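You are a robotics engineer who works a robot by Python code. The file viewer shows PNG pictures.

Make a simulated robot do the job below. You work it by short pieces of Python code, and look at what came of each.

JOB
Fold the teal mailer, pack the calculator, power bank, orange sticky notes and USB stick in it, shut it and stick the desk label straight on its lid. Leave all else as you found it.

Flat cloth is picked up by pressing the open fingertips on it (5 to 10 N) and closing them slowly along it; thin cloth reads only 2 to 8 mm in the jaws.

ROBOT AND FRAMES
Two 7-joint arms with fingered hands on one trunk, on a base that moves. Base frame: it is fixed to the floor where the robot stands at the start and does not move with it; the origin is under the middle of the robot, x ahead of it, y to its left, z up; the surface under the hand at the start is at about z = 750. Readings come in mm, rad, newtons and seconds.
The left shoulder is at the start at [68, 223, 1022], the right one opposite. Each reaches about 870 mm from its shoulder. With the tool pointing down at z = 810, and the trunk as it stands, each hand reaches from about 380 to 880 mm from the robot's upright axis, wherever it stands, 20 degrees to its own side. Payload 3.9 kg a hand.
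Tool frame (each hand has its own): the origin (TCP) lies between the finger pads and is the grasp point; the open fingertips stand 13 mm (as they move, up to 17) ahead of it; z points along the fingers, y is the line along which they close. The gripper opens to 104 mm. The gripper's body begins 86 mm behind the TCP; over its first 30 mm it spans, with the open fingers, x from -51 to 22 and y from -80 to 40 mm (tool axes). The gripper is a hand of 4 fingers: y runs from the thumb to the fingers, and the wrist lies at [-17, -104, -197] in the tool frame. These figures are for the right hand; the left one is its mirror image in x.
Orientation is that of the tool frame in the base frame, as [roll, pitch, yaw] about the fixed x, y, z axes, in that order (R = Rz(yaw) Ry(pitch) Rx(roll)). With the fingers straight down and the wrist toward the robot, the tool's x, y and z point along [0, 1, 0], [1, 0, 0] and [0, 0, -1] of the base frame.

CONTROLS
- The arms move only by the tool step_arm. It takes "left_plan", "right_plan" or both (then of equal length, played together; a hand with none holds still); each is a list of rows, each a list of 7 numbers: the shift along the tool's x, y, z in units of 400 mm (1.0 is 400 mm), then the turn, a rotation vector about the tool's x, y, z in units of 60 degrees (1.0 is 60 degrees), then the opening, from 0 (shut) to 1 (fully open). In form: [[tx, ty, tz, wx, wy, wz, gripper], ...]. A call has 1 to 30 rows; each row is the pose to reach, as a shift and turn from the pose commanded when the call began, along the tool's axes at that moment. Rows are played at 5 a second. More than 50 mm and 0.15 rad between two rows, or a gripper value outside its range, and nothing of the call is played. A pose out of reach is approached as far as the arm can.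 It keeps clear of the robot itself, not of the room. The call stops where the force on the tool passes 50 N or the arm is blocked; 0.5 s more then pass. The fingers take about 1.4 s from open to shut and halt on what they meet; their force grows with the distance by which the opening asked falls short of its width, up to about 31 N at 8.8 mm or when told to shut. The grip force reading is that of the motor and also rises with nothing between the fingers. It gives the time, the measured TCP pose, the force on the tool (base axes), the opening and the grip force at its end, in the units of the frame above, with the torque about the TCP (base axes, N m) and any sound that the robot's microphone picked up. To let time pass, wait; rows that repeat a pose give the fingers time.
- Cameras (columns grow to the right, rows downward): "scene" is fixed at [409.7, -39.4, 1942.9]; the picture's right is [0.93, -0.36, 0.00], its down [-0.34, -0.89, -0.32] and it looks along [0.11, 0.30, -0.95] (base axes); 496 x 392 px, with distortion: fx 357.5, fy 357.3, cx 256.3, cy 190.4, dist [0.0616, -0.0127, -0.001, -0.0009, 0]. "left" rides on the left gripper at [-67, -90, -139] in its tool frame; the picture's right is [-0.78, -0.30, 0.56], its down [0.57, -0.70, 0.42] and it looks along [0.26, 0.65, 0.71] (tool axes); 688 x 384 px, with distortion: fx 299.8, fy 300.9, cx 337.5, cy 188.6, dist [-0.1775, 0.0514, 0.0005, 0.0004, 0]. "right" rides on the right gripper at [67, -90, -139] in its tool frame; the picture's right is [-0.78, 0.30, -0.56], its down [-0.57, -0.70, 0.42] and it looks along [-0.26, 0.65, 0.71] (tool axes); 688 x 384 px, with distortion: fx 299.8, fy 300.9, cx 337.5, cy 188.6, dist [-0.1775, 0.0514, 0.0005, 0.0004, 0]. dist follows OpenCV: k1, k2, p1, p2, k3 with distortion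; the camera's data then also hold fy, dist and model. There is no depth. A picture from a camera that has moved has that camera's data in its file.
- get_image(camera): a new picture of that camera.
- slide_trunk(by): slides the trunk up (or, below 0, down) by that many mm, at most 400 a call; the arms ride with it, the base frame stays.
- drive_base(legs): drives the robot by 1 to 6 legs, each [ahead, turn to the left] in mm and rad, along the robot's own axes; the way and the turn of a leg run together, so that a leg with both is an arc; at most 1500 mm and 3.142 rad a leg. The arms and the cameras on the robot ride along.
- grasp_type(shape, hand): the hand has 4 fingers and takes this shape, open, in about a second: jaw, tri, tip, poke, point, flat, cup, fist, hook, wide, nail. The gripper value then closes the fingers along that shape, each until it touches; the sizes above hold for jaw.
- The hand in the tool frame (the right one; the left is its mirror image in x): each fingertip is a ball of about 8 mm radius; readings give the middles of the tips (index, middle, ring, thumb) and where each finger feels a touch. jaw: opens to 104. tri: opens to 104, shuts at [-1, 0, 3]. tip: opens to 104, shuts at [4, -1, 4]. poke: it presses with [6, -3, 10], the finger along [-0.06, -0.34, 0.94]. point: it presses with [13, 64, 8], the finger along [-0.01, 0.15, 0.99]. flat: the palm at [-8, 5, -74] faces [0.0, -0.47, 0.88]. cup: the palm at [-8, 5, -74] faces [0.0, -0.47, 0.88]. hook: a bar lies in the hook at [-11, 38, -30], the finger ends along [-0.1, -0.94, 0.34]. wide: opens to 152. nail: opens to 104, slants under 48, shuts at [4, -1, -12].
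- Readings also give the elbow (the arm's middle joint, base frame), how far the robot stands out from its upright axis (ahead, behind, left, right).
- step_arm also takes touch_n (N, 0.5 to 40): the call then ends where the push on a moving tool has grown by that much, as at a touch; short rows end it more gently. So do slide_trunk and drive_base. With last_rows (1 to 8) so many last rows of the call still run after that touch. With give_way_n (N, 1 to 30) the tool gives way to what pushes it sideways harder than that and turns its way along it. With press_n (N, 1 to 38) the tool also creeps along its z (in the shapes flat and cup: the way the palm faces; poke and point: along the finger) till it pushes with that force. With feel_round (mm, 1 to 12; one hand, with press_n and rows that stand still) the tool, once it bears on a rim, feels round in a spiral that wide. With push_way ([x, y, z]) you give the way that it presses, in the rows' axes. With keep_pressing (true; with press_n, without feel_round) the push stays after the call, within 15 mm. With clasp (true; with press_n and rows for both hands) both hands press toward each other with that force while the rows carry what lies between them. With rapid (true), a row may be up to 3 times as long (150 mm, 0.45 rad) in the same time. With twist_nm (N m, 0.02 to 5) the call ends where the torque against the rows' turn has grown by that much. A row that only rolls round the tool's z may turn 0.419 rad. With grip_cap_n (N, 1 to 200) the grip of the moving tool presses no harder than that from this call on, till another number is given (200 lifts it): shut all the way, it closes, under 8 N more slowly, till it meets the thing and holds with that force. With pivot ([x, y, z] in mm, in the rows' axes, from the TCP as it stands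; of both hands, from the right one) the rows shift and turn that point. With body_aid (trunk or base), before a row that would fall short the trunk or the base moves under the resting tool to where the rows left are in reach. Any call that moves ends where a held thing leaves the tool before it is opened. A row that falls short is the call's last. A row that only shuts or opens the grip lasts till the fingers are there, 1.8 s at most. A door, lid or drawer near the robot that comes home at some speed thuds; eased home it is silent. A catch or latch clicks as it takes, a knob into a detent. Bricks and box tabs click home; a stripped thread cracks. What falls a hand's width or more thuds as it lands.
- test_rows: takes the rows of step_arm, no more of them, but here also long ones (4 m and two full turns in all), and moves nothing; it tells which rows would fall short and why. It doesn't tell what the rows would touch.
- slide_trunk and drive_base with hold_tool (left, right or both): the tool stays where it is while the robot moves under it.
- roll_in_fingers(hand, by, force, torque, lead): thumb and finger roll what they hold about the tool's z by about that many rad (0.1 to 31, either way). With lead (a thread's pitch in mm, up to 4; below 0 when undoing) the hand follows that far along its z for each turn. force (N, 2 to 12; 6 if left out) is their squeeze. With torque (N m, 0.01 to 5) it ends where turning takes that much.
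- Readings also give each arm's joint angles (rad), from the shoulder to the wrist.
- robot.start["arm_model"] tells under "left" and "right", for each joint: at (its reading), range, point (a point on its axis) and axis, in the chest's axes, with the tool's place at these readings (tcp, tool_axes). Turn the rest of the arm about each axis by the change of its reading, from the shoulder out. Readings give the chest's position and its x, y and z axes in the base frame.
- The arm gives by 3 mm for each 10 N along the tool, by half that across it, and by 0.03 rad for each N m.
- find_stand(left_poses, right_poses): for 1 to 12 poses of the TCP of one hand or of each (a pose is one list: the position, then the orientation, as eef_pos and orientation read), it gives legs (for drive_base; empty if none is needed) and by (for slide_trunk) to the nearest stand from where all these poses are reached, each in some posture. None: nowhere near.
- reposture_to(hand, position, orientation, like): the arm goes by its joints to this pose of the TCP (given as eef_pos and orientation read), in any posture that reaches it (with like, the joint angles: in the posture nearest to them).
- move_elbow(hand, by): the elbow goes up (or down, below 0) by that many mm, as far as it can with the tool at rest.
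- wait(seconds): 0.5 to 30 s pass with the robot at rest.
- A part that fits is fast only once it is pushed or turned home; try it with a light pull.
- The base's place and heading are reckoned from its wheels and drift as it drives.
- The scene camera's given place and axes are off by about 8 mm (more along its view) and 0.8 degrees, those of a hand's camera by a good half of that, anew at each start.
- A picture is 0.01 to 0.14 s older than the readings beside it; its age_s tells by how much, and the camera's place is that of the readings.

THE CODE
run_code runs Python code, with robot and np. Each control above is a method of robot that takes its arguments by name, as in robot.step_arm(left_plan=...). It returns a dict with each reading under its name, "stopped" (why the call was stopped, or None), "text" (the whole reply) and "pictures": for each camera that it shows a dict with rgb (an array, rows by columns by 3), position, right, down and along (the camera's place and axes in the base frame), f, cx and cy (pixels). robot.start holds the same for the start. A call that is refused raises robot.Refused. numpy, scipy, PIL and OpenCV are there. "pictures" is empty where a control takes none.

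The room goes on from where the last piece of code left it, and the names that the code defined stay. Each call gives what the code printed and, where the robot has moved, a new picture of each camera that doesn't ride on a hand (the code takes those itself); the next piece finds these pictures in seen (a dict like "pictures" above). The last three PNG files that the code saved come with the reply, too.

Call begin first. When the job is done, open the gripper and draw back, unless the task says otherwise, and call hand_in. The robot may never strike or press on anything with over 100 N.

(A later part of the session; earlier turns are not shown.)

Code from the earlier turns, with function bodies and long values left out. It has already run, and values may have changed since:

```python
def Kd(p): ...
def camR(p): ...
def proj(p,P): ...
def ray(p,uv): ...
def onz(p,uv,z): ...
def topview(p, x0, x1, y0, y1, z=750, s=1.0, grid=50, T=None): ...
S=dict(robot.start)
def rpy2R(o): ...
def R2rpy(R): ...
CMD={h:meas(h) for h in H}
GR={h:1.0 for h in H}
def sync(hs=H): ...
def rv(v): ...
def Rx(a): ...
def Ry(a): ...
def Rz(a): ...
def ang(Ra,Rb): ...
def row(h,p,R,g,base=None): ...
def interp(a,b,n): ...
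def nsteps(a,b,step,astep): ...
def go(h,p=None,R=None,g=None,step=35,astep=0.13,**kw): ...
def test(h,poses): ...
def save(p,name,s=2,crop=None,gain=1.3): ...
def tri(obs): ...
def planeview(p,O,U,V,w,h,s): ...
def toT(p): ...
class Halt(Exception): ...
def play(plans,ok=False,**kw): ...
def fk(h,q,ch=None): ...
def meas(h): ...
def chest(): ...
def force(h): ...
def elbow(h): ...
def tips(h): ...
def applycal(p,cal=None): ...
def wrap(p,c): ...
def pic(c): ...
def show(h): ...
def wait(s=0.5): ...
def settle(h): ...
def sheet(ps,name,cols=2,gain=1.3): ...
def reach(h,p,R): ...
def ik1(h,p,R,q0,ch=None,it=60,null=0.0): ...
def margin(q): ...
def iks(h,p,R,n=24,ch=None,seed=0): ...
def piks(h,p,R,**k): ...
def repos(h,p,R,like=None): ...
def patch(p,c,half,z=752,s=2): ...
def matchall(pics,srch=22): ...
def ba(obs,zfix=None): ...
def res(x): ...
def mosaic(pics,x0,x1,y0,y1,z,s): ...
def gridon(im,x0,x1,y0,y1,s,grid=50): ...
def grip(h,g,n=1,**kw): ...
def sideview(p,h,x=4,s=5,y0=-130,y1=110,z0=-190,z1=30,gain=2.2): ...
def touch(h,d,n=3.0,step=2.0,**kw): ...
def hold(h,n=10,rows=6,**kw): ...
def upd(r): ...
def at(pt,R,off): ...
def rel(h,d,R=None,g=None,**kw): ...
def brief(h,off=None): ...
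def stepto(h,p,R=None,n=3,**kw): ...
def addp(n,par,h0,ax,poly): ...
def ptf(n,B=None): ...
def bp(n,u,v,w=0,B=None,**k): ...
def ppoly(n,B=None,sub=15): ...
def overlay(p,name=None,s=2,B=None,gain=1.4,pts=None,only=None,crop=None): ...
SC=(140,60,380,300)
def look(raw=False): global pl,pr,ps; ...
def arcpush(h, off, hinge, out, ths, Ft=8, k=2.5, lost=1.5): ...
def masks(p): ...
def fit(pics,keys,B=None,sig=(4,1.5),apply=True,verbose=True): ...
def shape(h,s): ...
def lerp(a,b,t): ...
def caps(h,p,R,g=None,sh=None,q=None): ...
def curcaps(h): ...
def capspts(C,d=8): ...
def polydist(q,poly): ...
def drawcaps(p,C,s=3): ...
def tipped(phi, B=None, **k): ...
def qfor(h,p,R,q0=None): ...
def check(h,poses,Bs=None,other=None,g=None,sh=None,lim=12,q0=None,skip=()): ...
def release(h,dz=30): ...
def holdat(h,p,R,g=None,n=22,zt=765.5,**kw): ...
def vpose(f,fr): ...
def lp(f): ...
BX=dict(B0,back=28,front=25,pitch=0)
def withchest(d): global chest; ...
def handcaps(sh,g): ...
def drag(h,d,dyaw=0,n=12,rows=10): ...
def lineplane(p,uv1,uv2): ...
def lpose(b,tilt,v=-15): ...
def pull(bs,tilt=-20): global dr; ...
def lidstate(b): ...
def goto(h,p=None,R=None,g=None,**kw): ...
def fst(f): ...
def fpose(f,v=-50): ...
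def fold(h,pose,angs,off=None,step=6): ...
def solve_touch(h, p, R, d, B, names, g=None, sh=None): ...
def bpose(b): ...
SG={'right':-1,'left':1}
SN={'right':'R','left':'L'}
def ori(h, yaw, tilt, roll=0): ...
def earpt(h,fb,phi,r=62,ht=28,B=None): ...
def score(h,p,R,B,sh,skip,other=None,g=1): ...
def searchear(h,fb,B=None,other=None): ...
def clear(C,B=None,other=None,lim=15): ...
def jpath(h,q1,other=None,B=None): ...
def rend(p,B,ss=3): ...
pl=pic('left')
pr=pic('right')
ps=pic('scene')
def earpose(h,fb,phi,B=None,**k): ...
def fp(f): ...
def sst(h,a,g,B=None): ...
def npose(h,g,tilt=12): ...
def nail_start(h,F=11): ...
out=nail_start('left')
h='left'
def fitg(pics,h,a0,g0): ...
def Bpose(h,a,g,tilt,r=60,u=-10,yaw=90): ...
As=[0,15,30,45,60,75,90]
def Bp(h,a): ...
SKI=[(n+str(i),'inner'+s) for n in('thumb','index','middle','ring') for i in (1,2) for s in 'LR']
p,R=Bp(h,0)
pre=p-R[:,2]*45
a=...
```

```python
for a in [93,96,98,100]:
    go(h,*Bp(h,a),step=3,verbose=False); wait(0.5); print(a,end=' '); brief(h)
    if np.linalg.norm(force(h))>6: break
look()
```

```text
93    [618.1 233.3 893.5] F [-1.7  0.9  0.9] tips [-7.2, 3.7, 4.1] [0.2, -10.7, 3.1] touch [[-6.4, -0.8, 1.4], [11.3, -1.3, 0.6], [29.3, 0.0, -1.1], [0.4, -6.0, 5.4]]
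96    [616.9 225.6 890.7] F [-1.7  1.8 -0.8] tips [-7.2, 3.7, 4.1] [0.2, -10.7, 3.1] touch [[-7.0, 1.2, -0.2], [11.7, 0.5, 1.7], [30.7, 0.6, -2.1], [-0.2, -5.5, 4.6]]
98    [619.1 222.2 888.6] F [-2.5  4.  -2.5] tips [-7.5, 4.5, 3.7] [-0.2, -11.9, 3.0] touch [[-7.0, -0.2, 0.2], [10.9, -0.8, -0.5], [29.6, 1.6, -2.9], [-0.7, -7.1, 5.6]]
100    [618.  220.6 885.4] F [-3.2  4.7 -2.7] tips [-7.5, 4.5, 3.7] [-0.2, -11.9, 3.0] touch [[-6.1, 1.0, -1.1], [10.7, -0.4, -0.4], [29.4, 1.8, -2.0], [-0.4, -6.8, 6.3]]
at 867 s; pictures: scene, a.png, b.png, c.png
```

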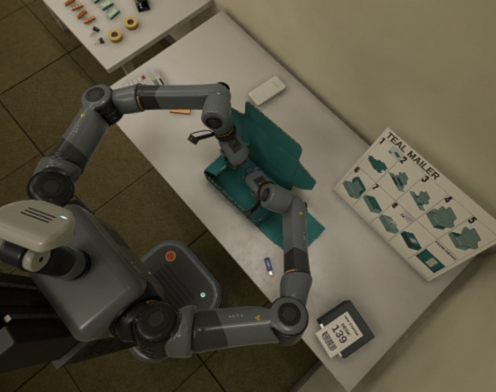

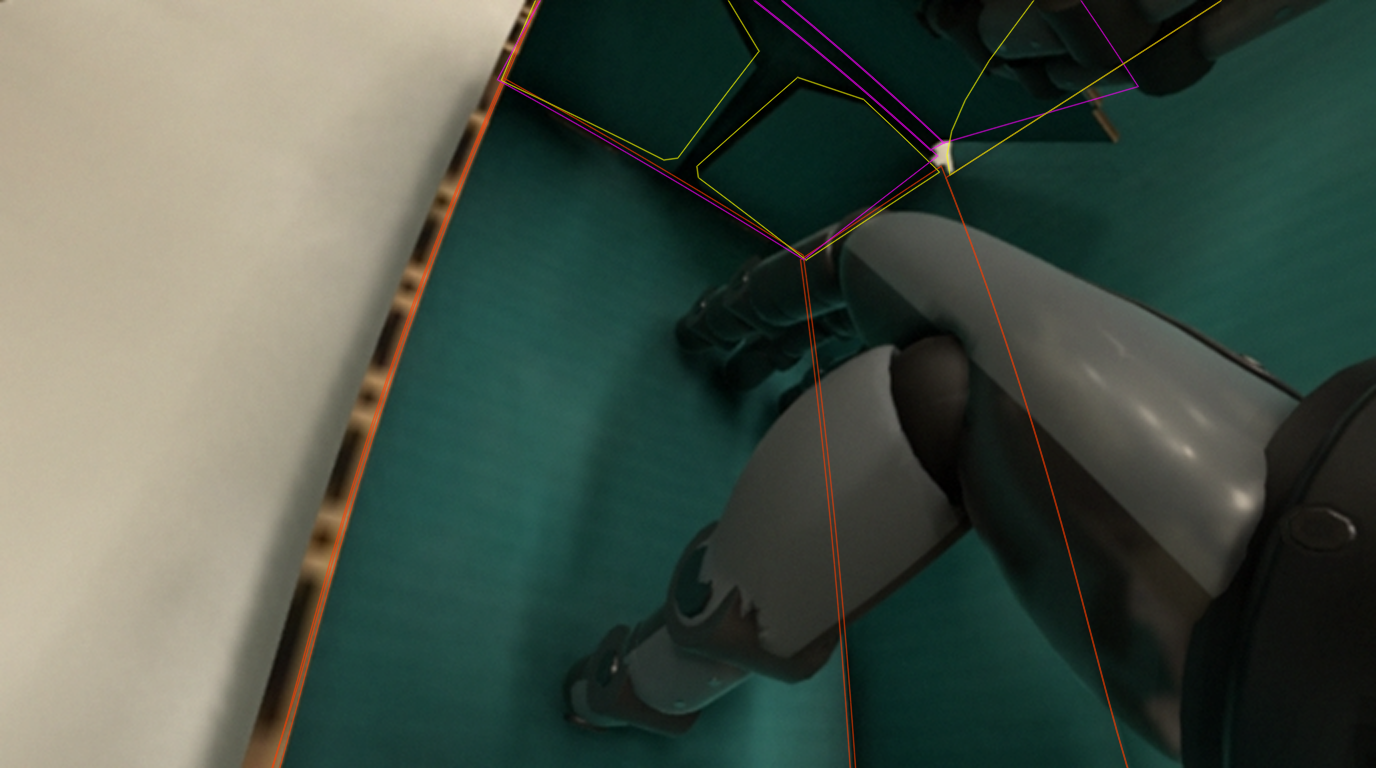

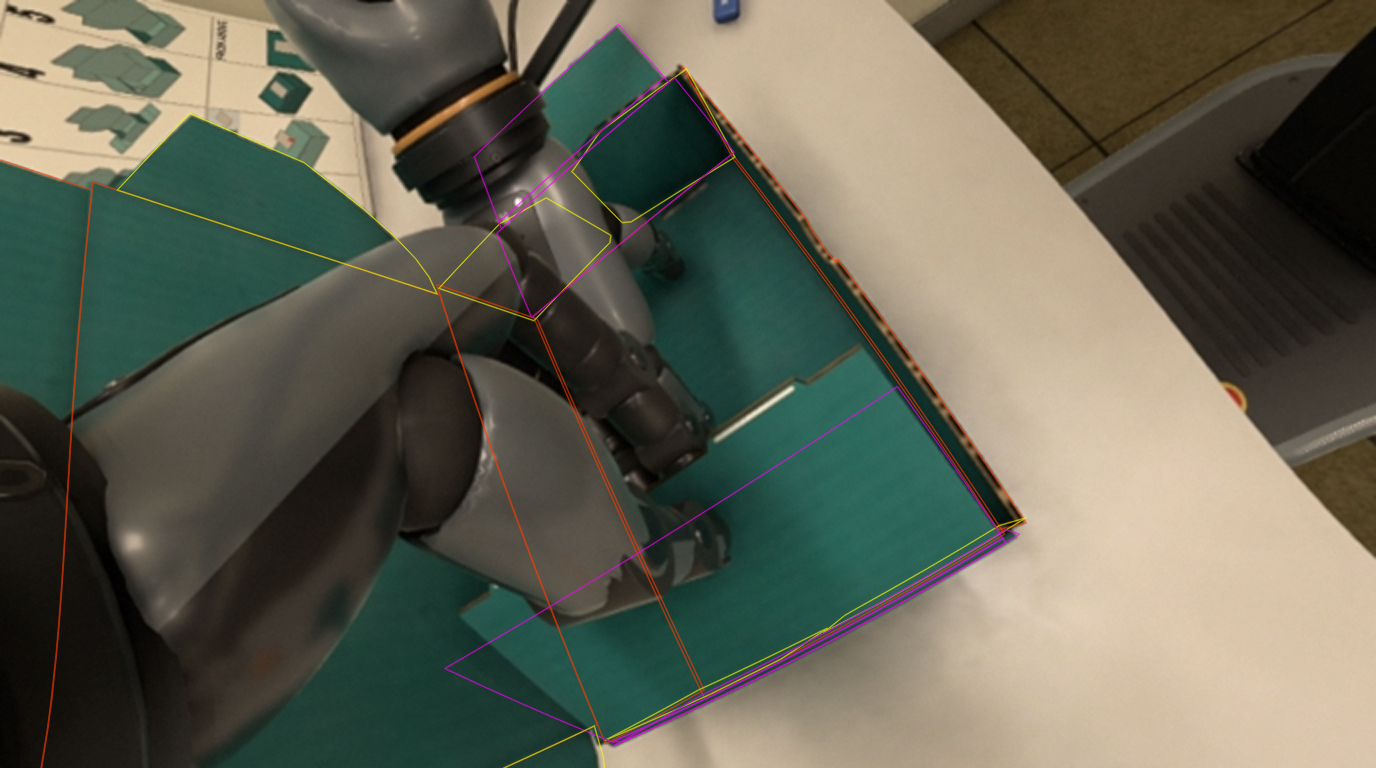

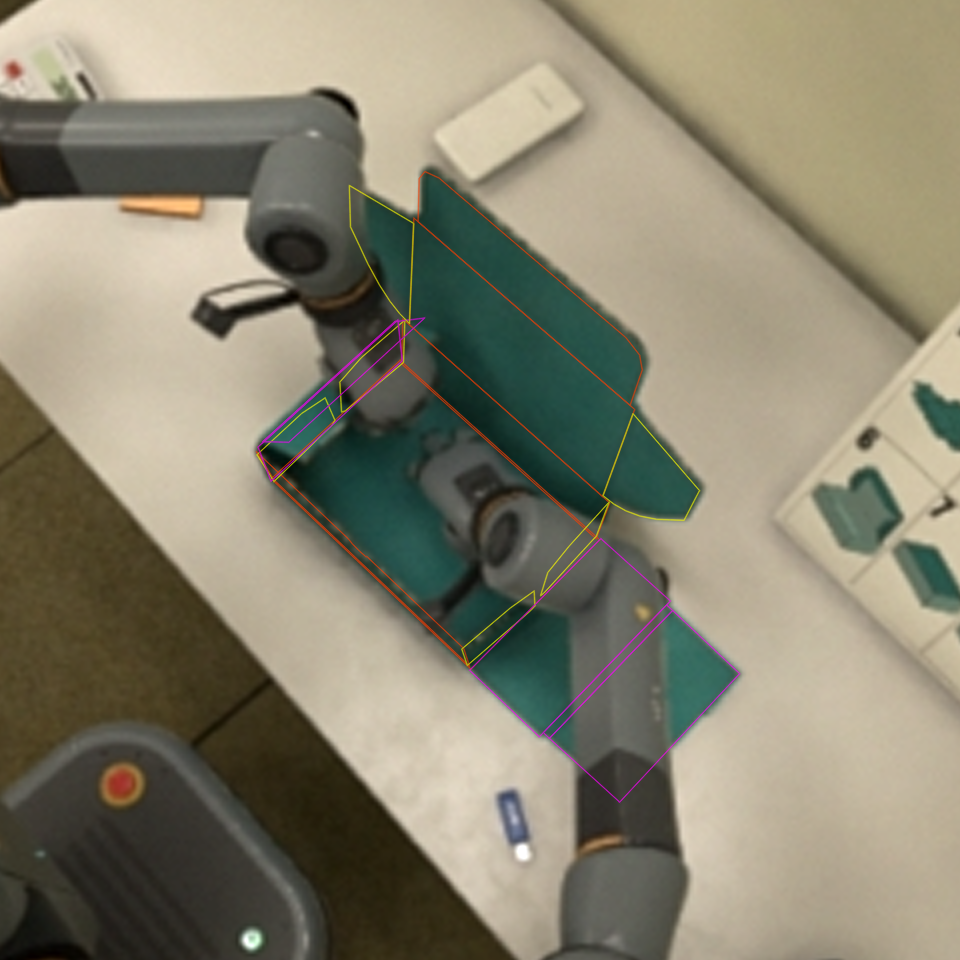

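```python
for a in [96,90]:
    go(h,*Bp(h,a),step=6,verbose=False)
go(h,*Bpose(h,78,40,-14),step=6,verbose=False); brief(h)
go(h,*Bpose(h,68,48,-12),step=6,verbose=False); brief(h)
grip(h,0.55,2,verbose=False); wait(0.5); brief(h)
p,R=CMD[h]; go(h,p-R[:,2]*45,step=15,verbose=False); brief(h)
goto(h,bp('base',-10,200,200),ori(h,88,15),g=1.0)
look()
a,g=fitg([pl,pr,ps],h,62,50); print(a,g); BX.update(sst(h,a,g,BX))
overlay(pr,'a.png'); overlay(pl,'b.png'); overlay(ps,'c.png',s=4,crop=SC)
```

```text
[614.4 261.3 895.8] F [-1.   0.3 -0.3] tips [-6.7, 4.6, 3.2] [0.3, -10.7, 3.4] touch [[-7.4, -2.5, 1.7], [10.7, -0.5, 0.2], [30.3, -0.6, -1.4], [-0.3, -5.0, 4.8]]
   [614.7 278.3 893.1] F [-0.4  0.   0.1] tips [-6.7, 4.6, 3.2] [0.3, -10.7, 3.4] touch [[-7.3, -2.2, 1.8], [11.5, -1.1, 1.4], [30.1, -1.6, -0.8], [0.4, -5.4, 5.1]]
   [615.  278.3 892.8] F [-0.3  0.1  0.3] tips [-10.2, 35.6, 3.7] [0.5, -38.8, 3.4] touch None
   [615.1 268.5 935.4] F [-0.  -0.1  0.3] tips [-10.2, 35.6, 3.7] [0.5, -38.8, 3.4] touch None
63.860103607177734 49.71245002746582
at 880 s; pictures: scene, a.png, b.png, c.png
```

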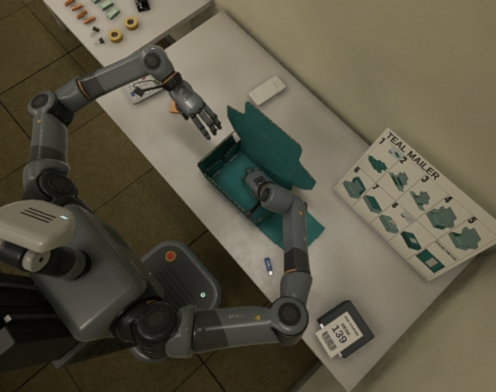

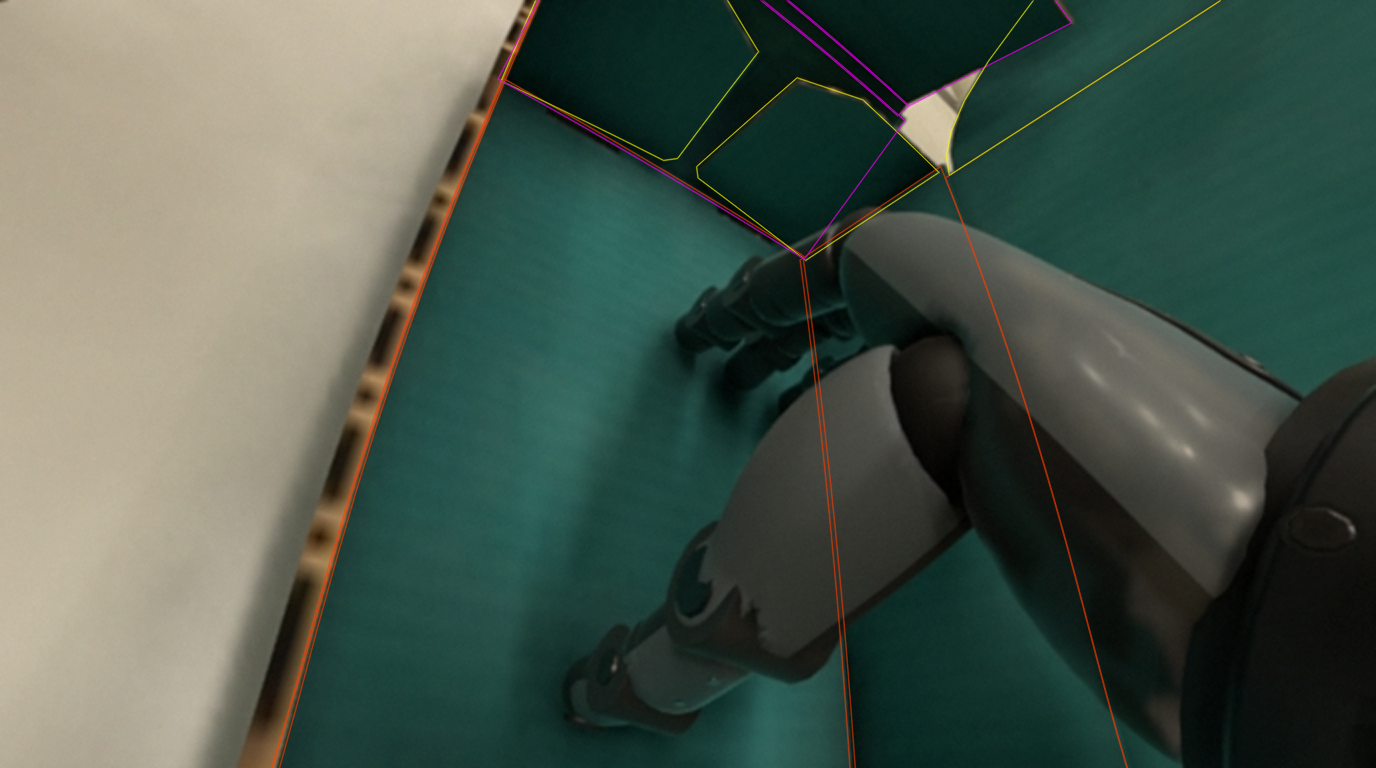

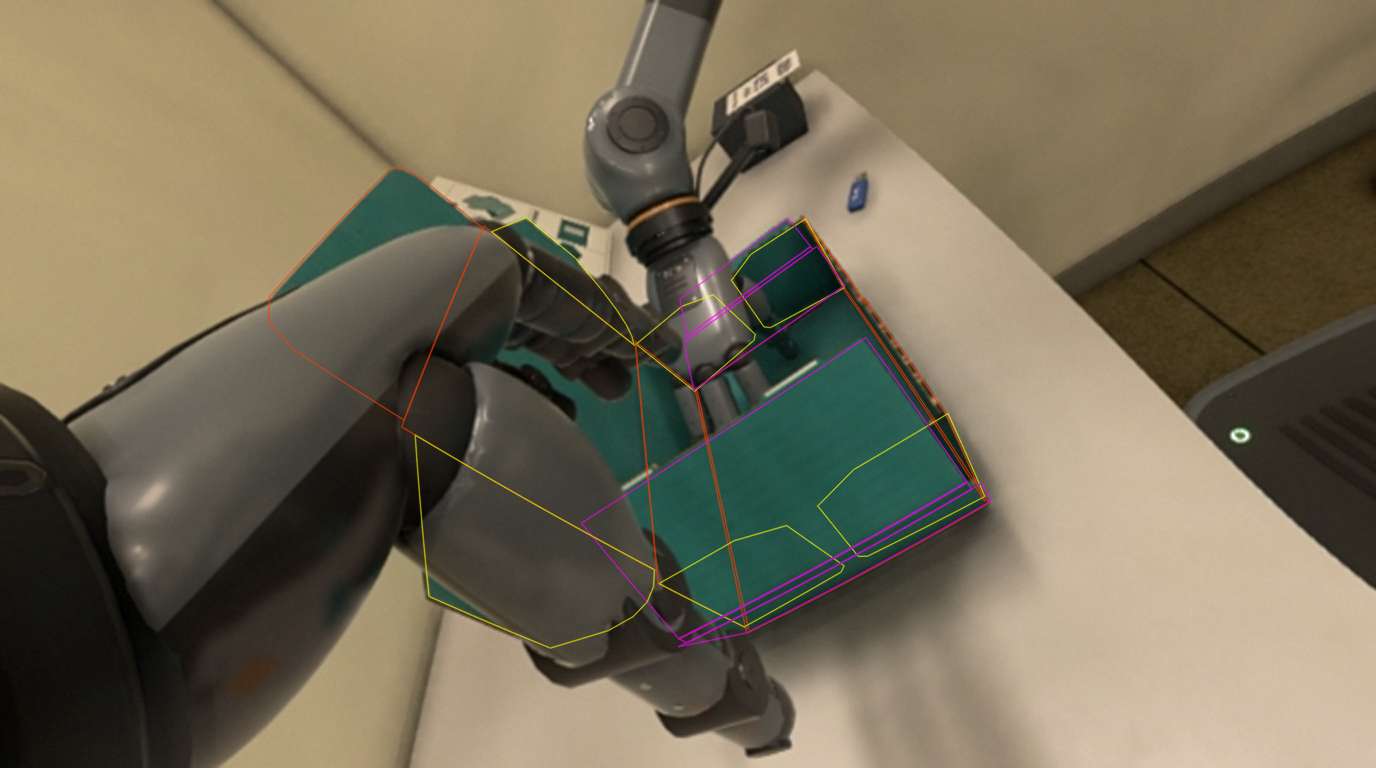

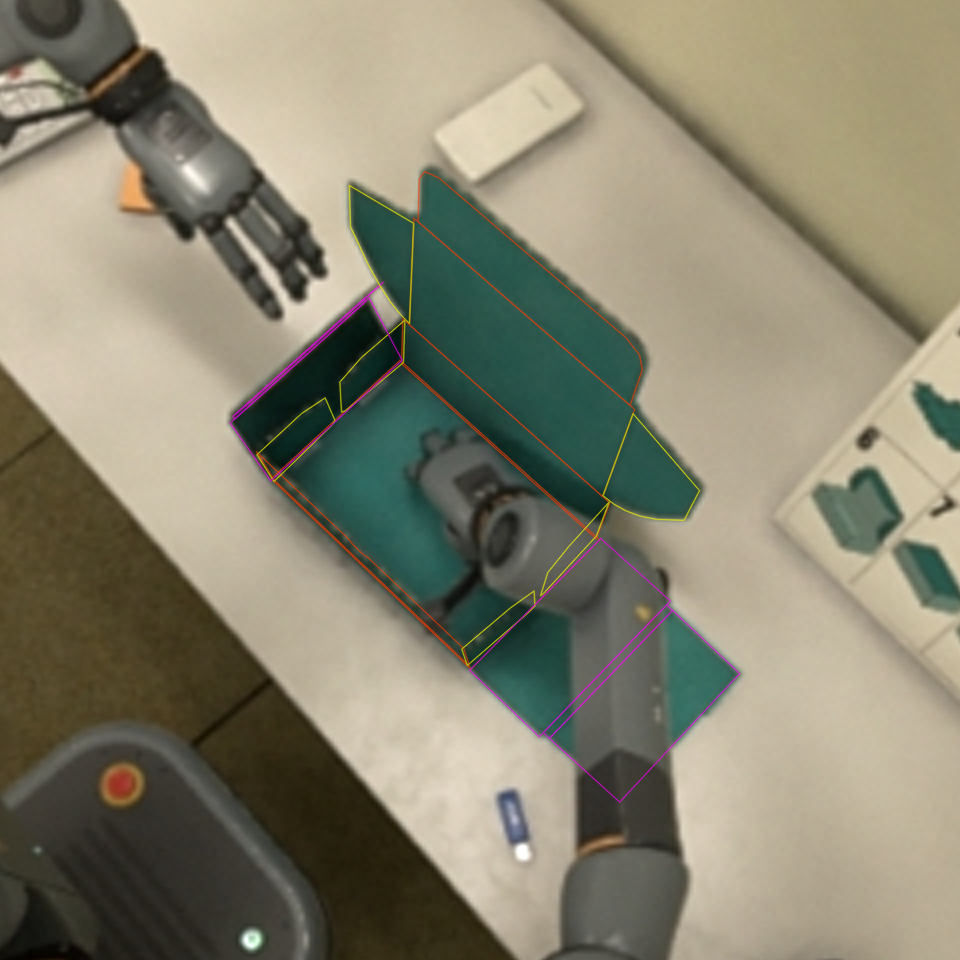

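```python
def Cpose(h,a,gam,r,zt=None,tilt=None,g=None,u=-10,gap=0.,rf=10.):
    B=sst(h,a,gam,BX); s=SG[h]
    Fp=bp('inner'+SN[h],u,s*(214+r),-1.25-rf,B=B)
    if zt is not None:
        T=bp('side'+SN[h],u,s*(125+zt),-2.5-8-gap,B=sst(h,90,gam,BX)); d=Fp-T
        tilt=np.degrees(np.arctan2(d[2],np.hypot(*d[:2]))); g=(np.linalg.norm(d)-17)/104
    R=ori(h,90,tilt); g=float(np.clip(g,0,1))
    return at(Fp,R,np.array([0,7+52*g,3.7])),R,g
def Cpath(h,a0,g0):
    L=[(a0-6,g0-8,dict(r=58,tilt=26,g=0.9)),(a0,g0,dict(r=58,tilt=26,g=0.9)),((a0+90)/2,(g0+80)/2,dict(r=58,tilt=28,g=0.9)),(90,80,dict(r=58,zt=52,gap=8)),
       (90,92,dict(r=58,zt=50,gap=3)),(90,105,dict(r=58,zt=48,gap=1)),(90,120,dict(r=57,zt=45)),(90,135,dict(r=56,zt=41)),(90,150,dict(r=54,zt=37)),(90,162,dict(r=53,zt=34)),(90,172,dict(r=52,zt=32)),(90,180,dict(r=52,zt=31))]
    return [Cpose(h,a,g,**k) for a,g,k in L],[sst(h,a,g,BX) for a,g,k in L]
P,Bs=Cpath(h,64,50)
print([round(x[2],2) for x in P])
check(h,P,Bs,curcaps('right'),lim=12,skip=[(n+'2','innerL') for n in('index','middle','ring')]+[('thumb2','sideL')])
for B in Bs[2:9]: print([c for c in clear(curcaps('right'),B,None,25) if c[2] in('innerL','earFR','earBR','front','back')][:6])
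```

```text
[0.9, 0.9, 0.9, 0.75, 0.68, 0.62, 0.54, 0.45, 0.34, 0.24, 0.16, 0.09]
0 [607. 370. 866.] ik 0 m 0.74 [(3, 'index1', 'innerL'), (3, 'middle1', 'innerL'), (5, 'ring1', 'innerL')]
1 [608. 347. 869.] ik 0 m 0.81 [(6, 'index1', 'innerL'), (6, 'middle1', 'innerL'), (9, 'ring1', 'innerL')]
2 [612. 301. 859.] ik 0 m 0.91 [(11, 'index1', 'innerL'), (11, 'middle1', 'innerL')]
3 [615. 255. 835.] ik 0 m 0.96 [(9, 'thumb2', 'earFL')]
4 [616. 251. 828.] ik 0 m 0.95 [(4, 'thumb2', 'earFL'), (7, 'thumb1', 'sideL'), (10, 'thumb1', 'earFL'), (11, 'thumb1', 'stripL'), (12, 'thumb2', 'earBL')]
5 [616. 249. 820.] ik 0 m 0.93 [(1, 'thumb2', 'earFL'), (4, 'thumb1', 'sideL'), (7, 'thumb1', 'earFL'), (8, 'thumb1', 'stripL'), (10, 'thumb2', 'earBL'), (11, 'thumb0', 'sideL'), (11, 'thumb0', 'stripL')]
6 [616. 250. 811.] ik 0 m 0.92 [(0, 'thumb2', 'earFL'), (2, 'thumb1', 'sideL'), (5, 'thumb1', 'earFL'), (7, 'thumb0', 'sideL'), (7, 'thumb0', 'stripL'), (7, 'thumb1', 'stripL'), (10, 'thumb2', 'earBL')]
7 [615. 253. 802.] ik 0 m 0.92 [(0, 'thumb2', 'earFL'), (2, 'thumb1', 'sideL'), (4, 'thumb0', 'sideL'), (4, 'thumb0', 'stripL'), (5, 'thumb1', 'earFL'), (6, 'thumb1', 'stripL'), (9, 'thumb0', 'innerL')]
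8 [615. 258. 795.] ik 0 m 0.92 [(0, 'thumb2', 'earFL'), (3, 'thumb1', 'sideL'), (4, 'thumb0', 'sideL'), (4, 'thumb0', 'stripL'), (6, 'thumb1', 'earFL'), (8, 'thumb1', 'stripL'), (9, 'thumb2', 'earBL')]
9 [615. 263. 790.] ik 0 m 0.92 [(0, 'thumb2', 'earFL'), (4, 'thumb1', 'sideL'), (5, 'thumb0', 'sideL'), (5, 'thumb0', 'stripL'), (7, 'thumb1', 'earFL'), (9, 'thumb2', 'earBL'), (10, 'thumb0', 'earFL')]
10 [614. 267. 787.] ik 0 m 0.92 [(0, 'thumb2', 'earFL'), (5, 'thumb1', 'sideL'), (6, 'thumb0', 'sideL'), (6, 'thumb0', 'stripL'), (8, 'thumb1', 'earFL'), (9, 'thumb2', 'earBL'), (11, 'thumb0', 'earFL')]
11 [614. 270. 785.] ik 0 m 0.92 [(0, 'thumb2', 'earFL'), (4, 'thumb2', 'innerL'), (6, 'index2', 'earFL'), (6, 'thumb0', 'sideL'), (6, 'thumb0', 'stripL'), (6, 'thumb1', 'sideL'), (7, 'ring2', 'earBL')]
[(20, 'ring1', 'back'), (20, 'ring2', 'back'), (24, 'ring0', 'back')]
[(20, 'ring1', 'back'), (20, 'ring2', 'back'), (24, 'ring0', 'back')]
[(18, 'index0', 'innerL'), (20, 'ring1', 'back'), (20, 'ring2', 'back'), (24, 'ring0', 'back')]
[(13, 'index0', 'innerL'), (18, 'index1', 'innerL'), (20, 'middle0', 'innerL'), (20, 'ring1', 'back'), (20, 'ring2', 'back'), (22, 'middle1', 'innerL')]
[(13, 'index0', 'innerL'), (14, 'index1', 'innerL'), (20, 'index2', 'innerL'), (20, 'middle0', 'innerL'), (20, 'middle1', 'innerL'), (20, 'ring1', 'back')]
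[(19, 'index1', 'innerL'), (20, 'index2', 'innerL'), (20, 'ring1', 'back'), (20, 'ring2', 'back'), (24, 'ring0', 'back')]
[(20, 'ring1', 'back'), (20, 'ring2', 'back'), (24, 'ring0', 'back')]
at 880 s; pictures: none, as the robot has not moved
```

```python
def gog(h,x,**kw):
    kw.setdefault('verbose',False); kw.setdefault('step',6)
    r=go(h,x[0],x[1],x[2],**kw); return r
p,R,g=P[0]
goto(h,p+out*15+[0,0,50],R,g); goto(h,p+out*5,R,g,step=15); brief(h)
for i in range(1,5):
    gog(h,P[i]); wait(0.5); print(i,end=' '); brief(h)
    if np.linalg.norm(force(h))>12: break
BX.update(Bs[i]); look()
```

```text
[605.9 374.2 867.1] F [0.5 0.8 0.4] tips [-12.3, 53.4, 3.7] [-0.3, -55.2, 2.4] touch None
1    [608.7 346.3 868.5] F [-0.1  0.   0. ] tips [-12.3, 53.4, 3.7] [-0.3, -55.2, 2.4] touch None
2    [611.3 300.7 861.3] F [0.5 0.2 0.1] tips [-12.3, 53.4, 3.7] [-0.3, -55.2, 2.4] touch [None, [7.5, 56.6, 13.3], None, None]
3    [616.  254.  835.9] F [-0.6  0.2  0.9] tips [-11.0, 45.8, 3.9] [-0.1, -48.6, 3.3] touch [None, [7.3, 47.5, 13.5], None, None]
4    [615.4 251.5 827.9] F [-0.1  1.4  1. ] tips [-10.4, 37.8, 3.3] [0.9, -39.4, 3.7] touch [[-10.5, 35.6, 10.5], [8.2, 40.3, 13.0], None, [0.9, -33.5, 6.6]]
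at 896 s; pictures: scene, a.png, b.png, c.png
```

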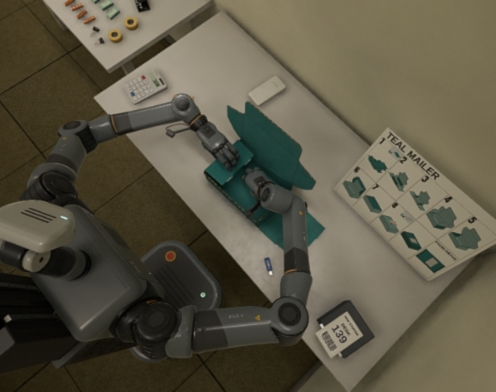

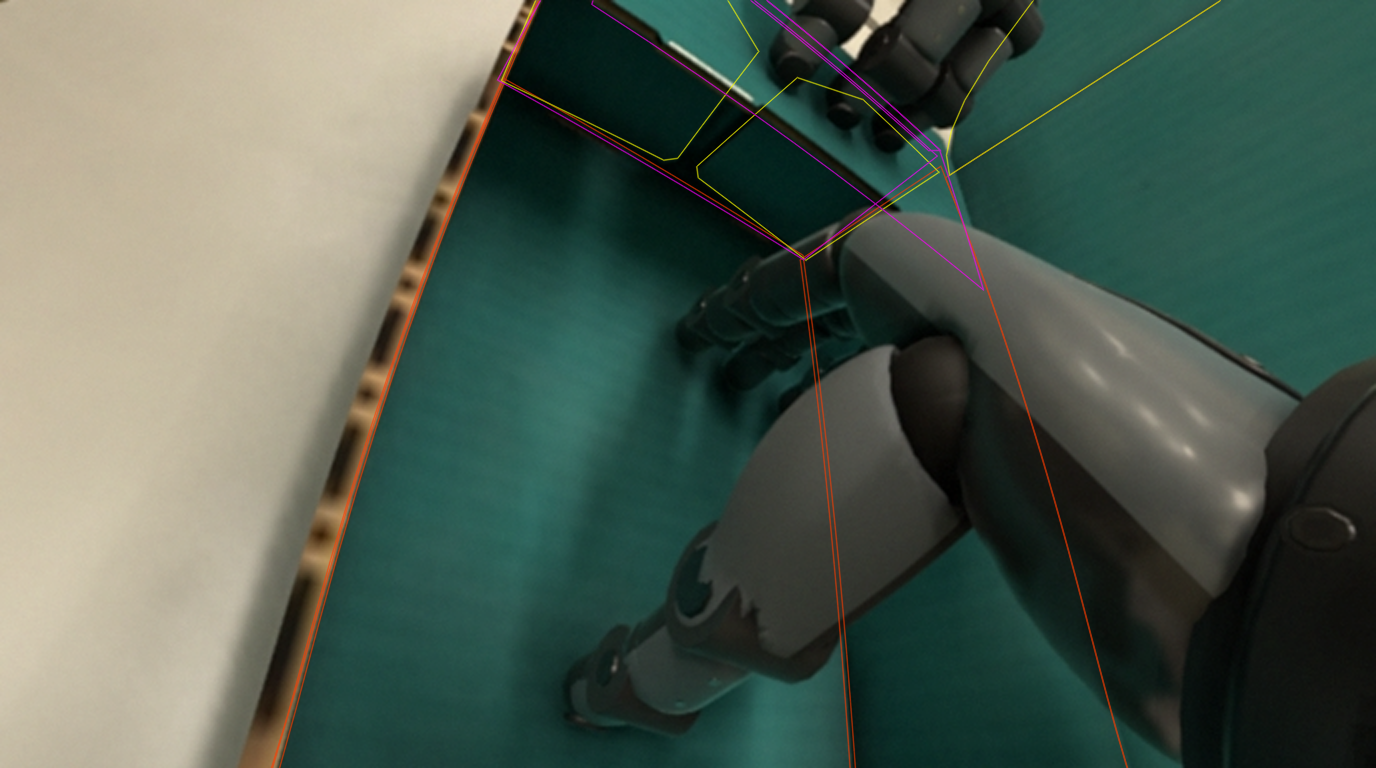

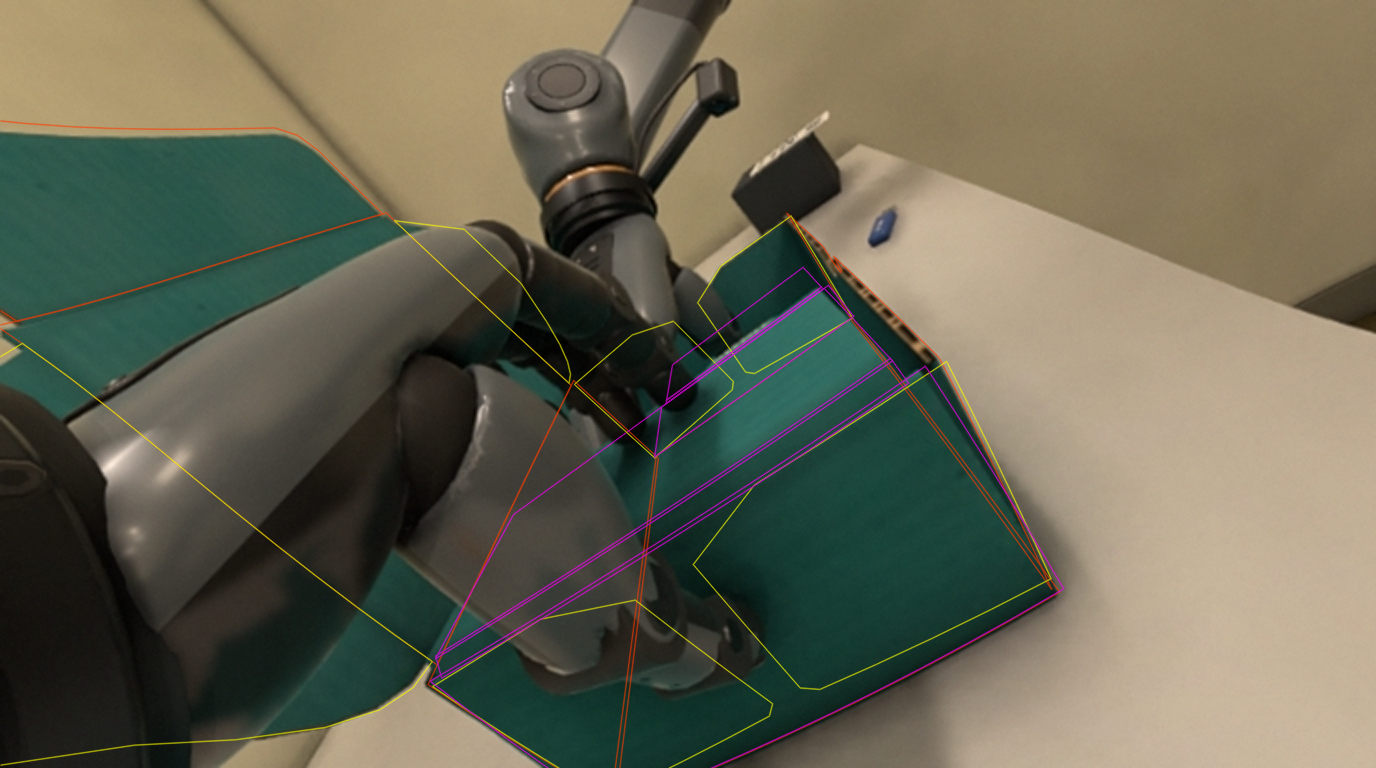

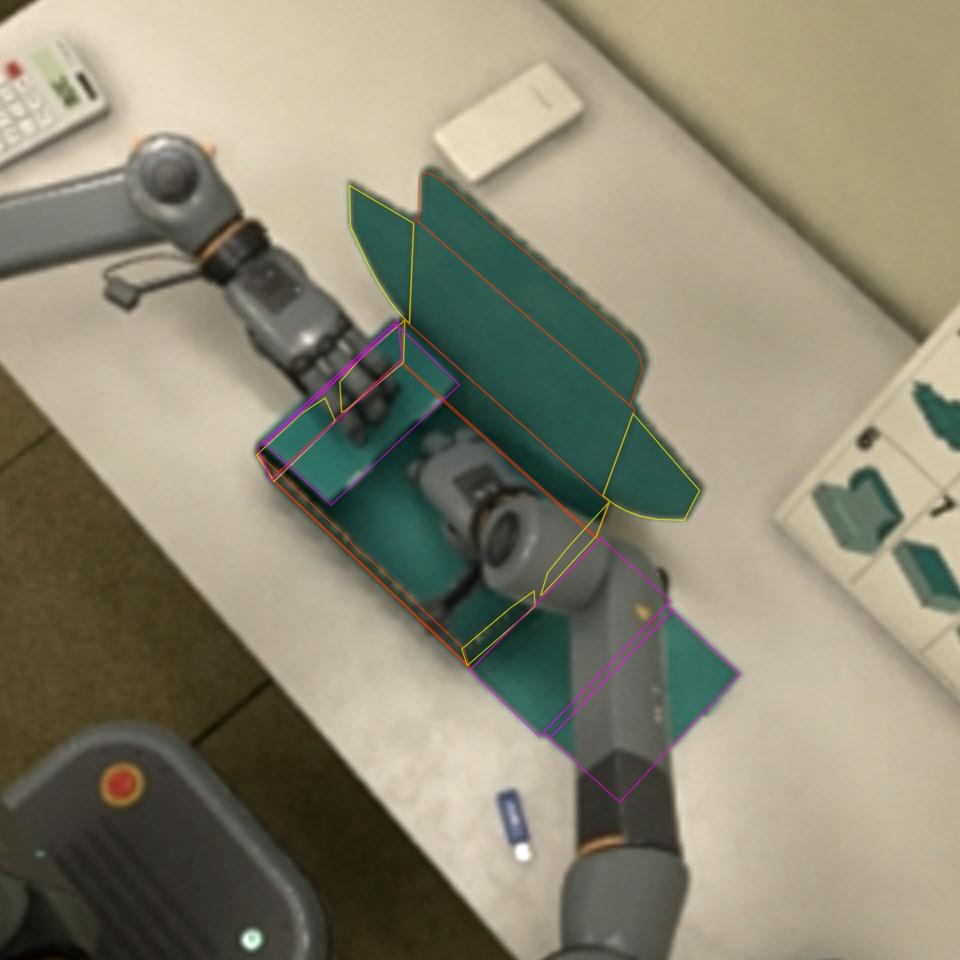

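```python
show(h); print(GR[h])
for i in range(5,9):
    r=gog(h,P[i],step=4); wait(0.5); print(i,round(P[i][2]*104),S[h+'_opening'] if h+'_opening' in S else '',end=' '); brief(h); show(h)
    if np.linalg.norm(force(h))>12: break
BX.update(Bs[i]); look()
```

```text
left t 895.3 pos [615.4 251.5 827.9] err [-0.1  0.7  0.3] aerr 0.007 F [-0.1  1.4  1. ] w 61.8 gf 1.3 elb [311. 584. 915.]
0.6816620877626445
5 64     [615.7 248.5 822. ] F [-0.1 -0.4  0.9] tips [-10.4, 40.3, 4.2] [-0.1, -41.8, 2.7] touch [[-10.1, 35.8, 9.7], [9.7, 38.9, 11.8], None, None]
left t 899.5 pos [615.7 248.5 822. ] err [ 0.1 -0.4  2.3] aerr 0.011 F [-0.1 -0.4  0.9] w 63.5 gf 0.0 elb [323. 588. 929.]
6 56     [615.5 248.2 813.4] F [-0.5  1.7  1.9] tips [-10.4, 36.5, 3.8] [0.3, -35.9, 2.8] touch [[-9.7, 32.1, 9.0], None, [32.4, 27.8, 4.9], [0.1, -28.1, 5.1]]
left t 901.3 pos [615.5 248.2 813.4] err [-0.1 -1.6  2.8] aerr 0.007 F [-0.5  1.7  1.9] w 55.6 gf 0.8 elb [336. 589. 946.]
7 46     [617.6 252.9 802. ] F [-0.7  2.3  2.1] tips [-10.6, 30.8, 3.9] [0.1, -29.4, 3.1] touch [[-10.1, 23.9, 8.1], [10.9, 24.8, 8.2], None, [0.4, -23.7, 3.9]]
left t 903.1 pos [617.6 252.9 802. ] err [ 2.2 -0.1  0.3] aerr 0.004 F [-0.7  2.3  2.1] w 45.1 gf 2.0 elb [344. 591. 958.]
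8 35     [615.5 257.3 796.1] F [-0.7  2.5  3.3] tips [-9.0, 25.1, 2.8] [0.3, -24.5, 2.7] touch [[-8.7, 19.6, 6.6], [10.5, 19.8, 7.1], None, [0.7, -18.2, 3.3]]
left t 904.9 pos [615.5 257.3 796.1] err [ 0.5 -0.7  1.5] aerr 0.005 F [-0.7  2.5  3.3] w 36.0 gf 2.7 elb [348. 589. 965.]
at 905 s; pictures: scene, a.png, b.png, c.png
```

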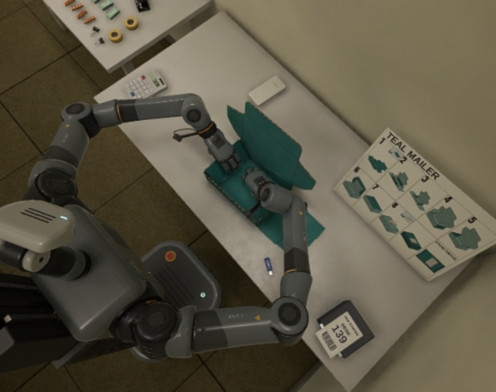

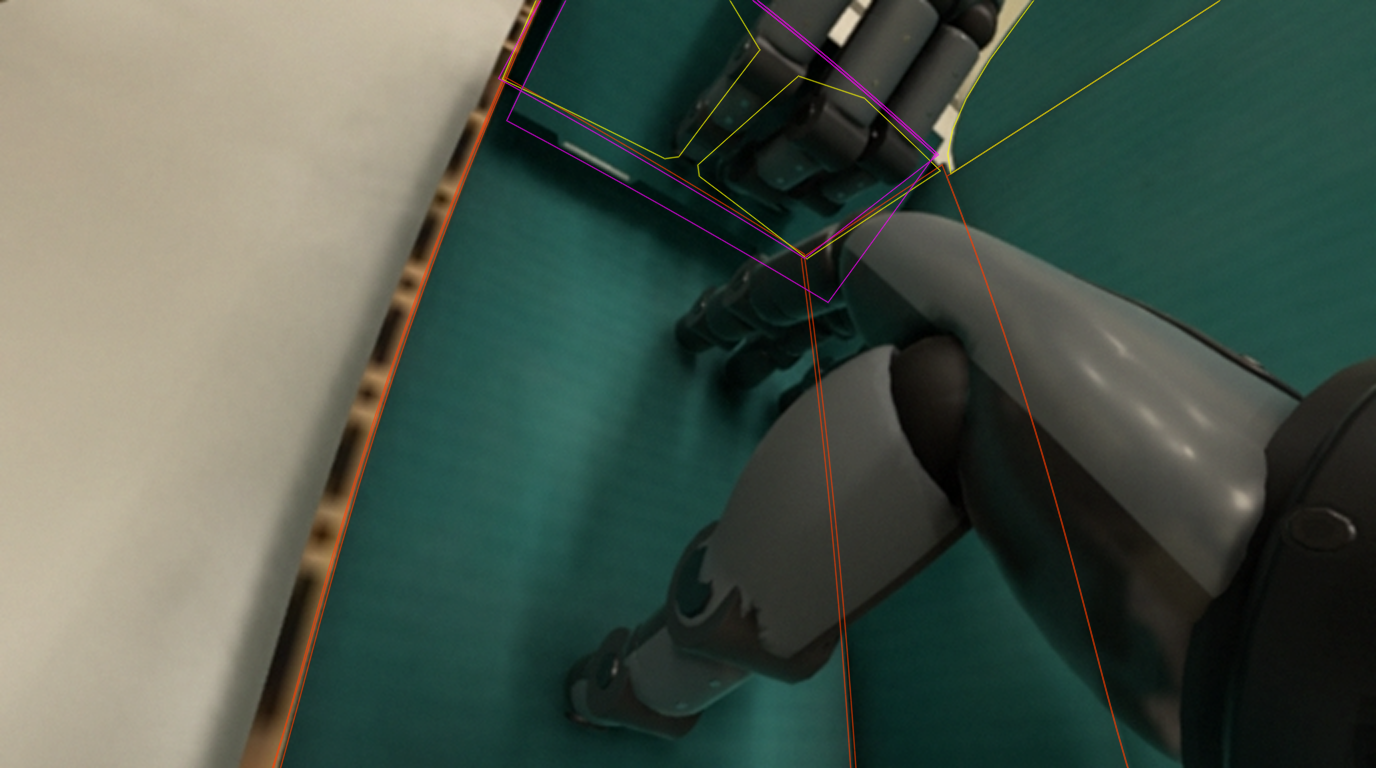

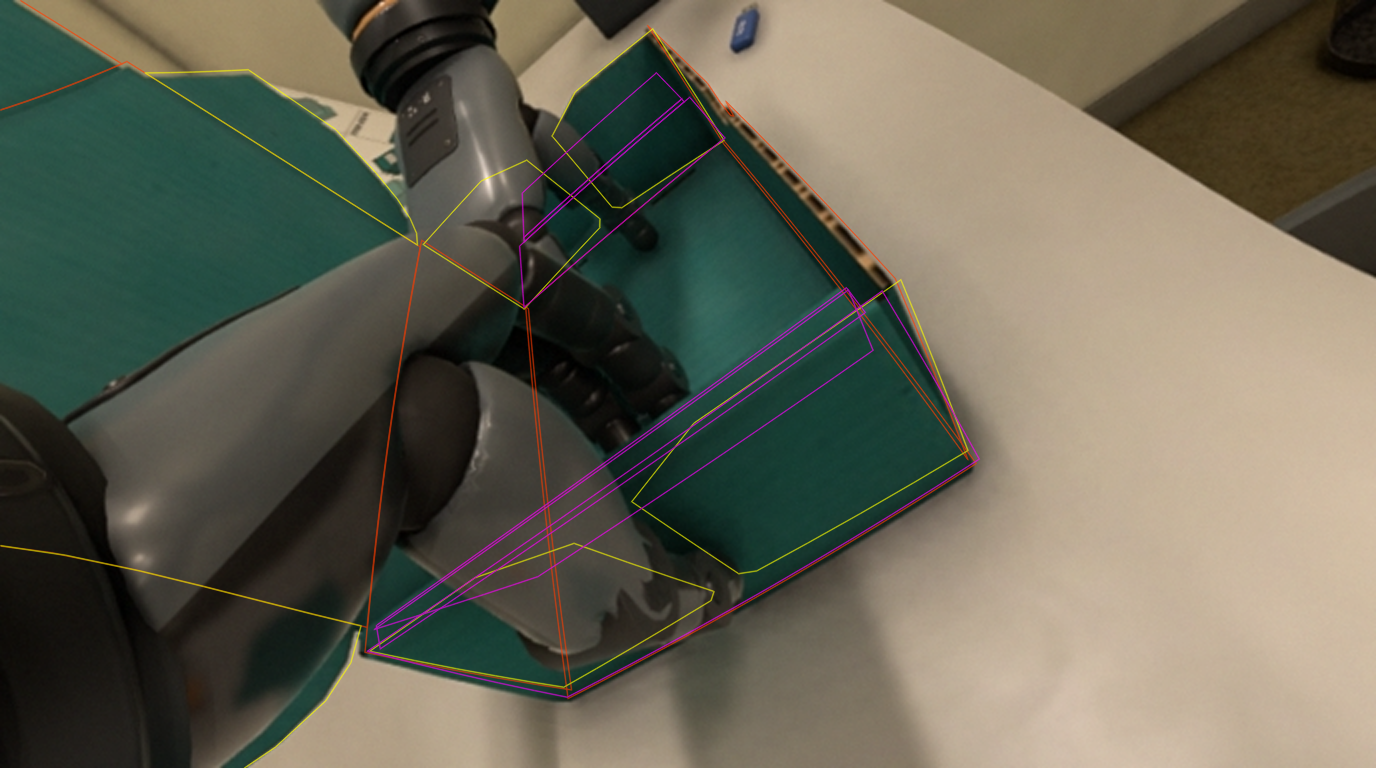

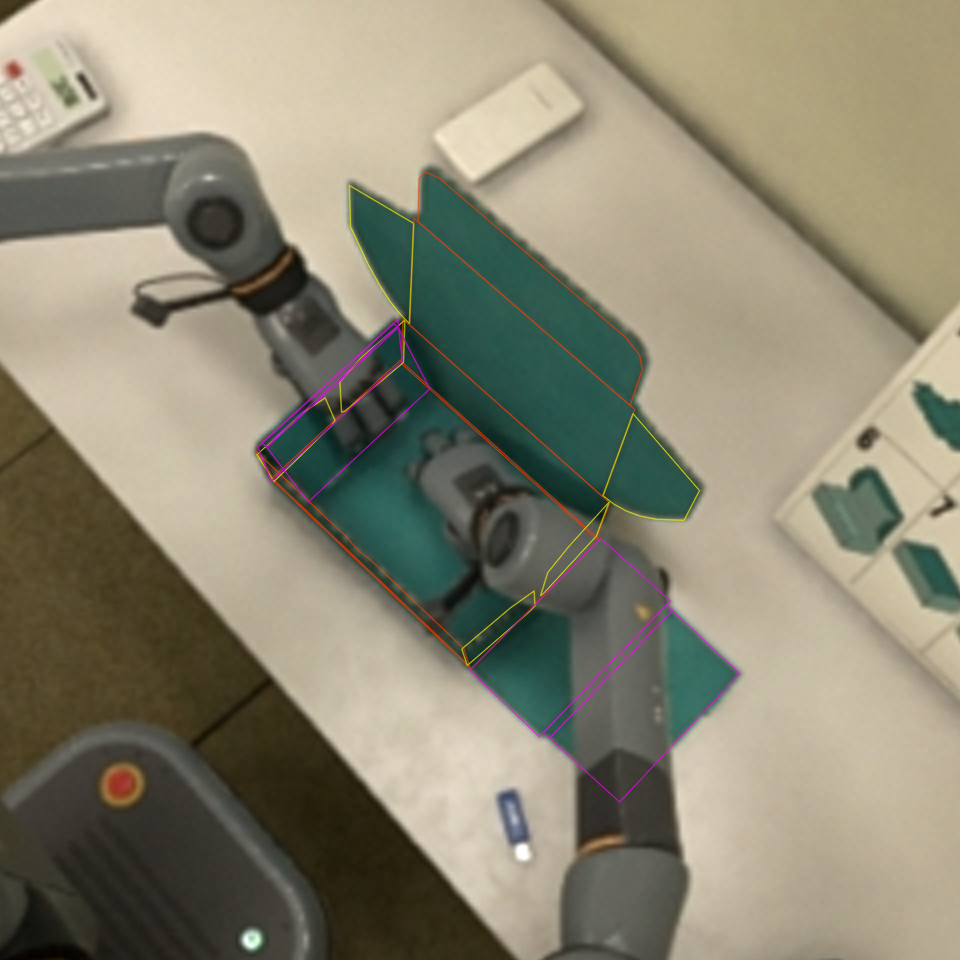

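```python
def snd(r):
    t=r['text']; 
    for l in t.split('\n'):
        if any(k in l.lower() for k in ('sound','click','hear','thud','crack','microph')): print('   SOUND:',l)
print([k for k in S.keys()])
for i in range(9,12):
    r=gog(h,P[i],step=3,grip_cap_n=16); snd(r); r=wait(0.5); snd(S); print(i,round(P[i][2]*104),end=' '); brief(h); show(h)
    if np.linalg.norm(force(h))>14: break
BX.update(Bs[i]); look()
```

```text
['stopped', 'text', 't', 'left_eef_pos', 'left_orientation', 'left_wrist_force', 'left_ft_torque', 'left_grip_width', 'left_gripper_force', 'left_shape', 'left_fingertips', 'left_joint angles', 'left_elbow', 'right_eef_pos', 'right_orientation', 'right_wrist_force', 'right_ft_torque', 'right_grip_width', 'right_gripper_force', 'right_shape', 'right_fingertips', 'right_joint angles', 'right_elbow', 'trunk travel left (down, up)', 'robot x, y, heading', 'stands out', 'chest position', 'chest axes', 'pictures', 'arm_model', "right joints allow a turn about the tool's z of", 'the right forearm leant on something, up to 17 N', 'stops so far', 'stopped in row 5 (right hand)', 'the right forearm leant on something, up to 28 N', 'stopped in row 2 (right hand)', 'the right forearm leant on something, up to 27 N', "left joints allow a turn about the tool's z of", 'left_mean force', 'right_mean force', 'stopped in row 13 (left hand)', 'left_still pressing with', 'stopped in row 22 (right hand)', 'stopped in row 15 (right hand)', 'stopped in row 12 (right hand)', 'stopped in row 9 (left hand)', 'stopped in row 10 (left hand)', 'right hand out of reach, approached as far as the arm can', 'stopped in row 8 (left hand)', 'stopped in row 11 (right hand)', 'right_still pressing with', 'stopped in row 17 (left hand)', 'left_touch', 'right_touch']
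9 25    [614.9 263.  792.4] F [-0.5  4.4  4. ] tips [-9.3, 18.4, 2.7] [0.4, -18.7, 2.1] touch [[-9.2, 12.7, 5.5], [10.6, 14.6, 5.1], None, [0.9, -13.1, 3.0]]
left t 909.1 pos [614.9 263.  792.4] err [0.2 0.4 2.5] aerr 0.006 F [-0.5  4.4  4. ] w 25.7 gf 6.5 elb [355. 586. 974.]
10 16    [615.7 267.6 790.4] F [-1.4  4.4  3.9] tips [-7.9, 17.1, 3.2] [1.4, -15.4, 0.7] touch [[-8.2, 12.3, 5.5], [11.1, 11.6, 5.1], [31.5, 10.5, 1.5], [1.4, -8.8, 1.0]]
left t 910.7 pos [615.7 267.6 790.4] err [1.4 0.8 3.2] aerr 0.008 F [-1.4  4.4  3.9] w 22.1 gf 15.7 elb [358. 587. 975.]
11 9    [614.5 267.8 789. ] F [ 0.4 -0.1  4.3] tips [-8.0, 16.0, 3.2] [0.6, -12.8, 0.9] touch [[-8.2, 10.9, 4.2], [11.2, 11.0, 4.7], [31.5, 11.2, 1.6], [0.5, -7.2, 1.0]]
left t 912.3 pos [614.5 267.8 789. ] err [ 0.4 -2.4  3.6] aerr 0.010 F [ 0.4 -0.1  4.3] w 21.0 gf 16.3 elb [363. 589. 981.]
at 913 s; pictures: scene, a.png, b.png, c.png
```

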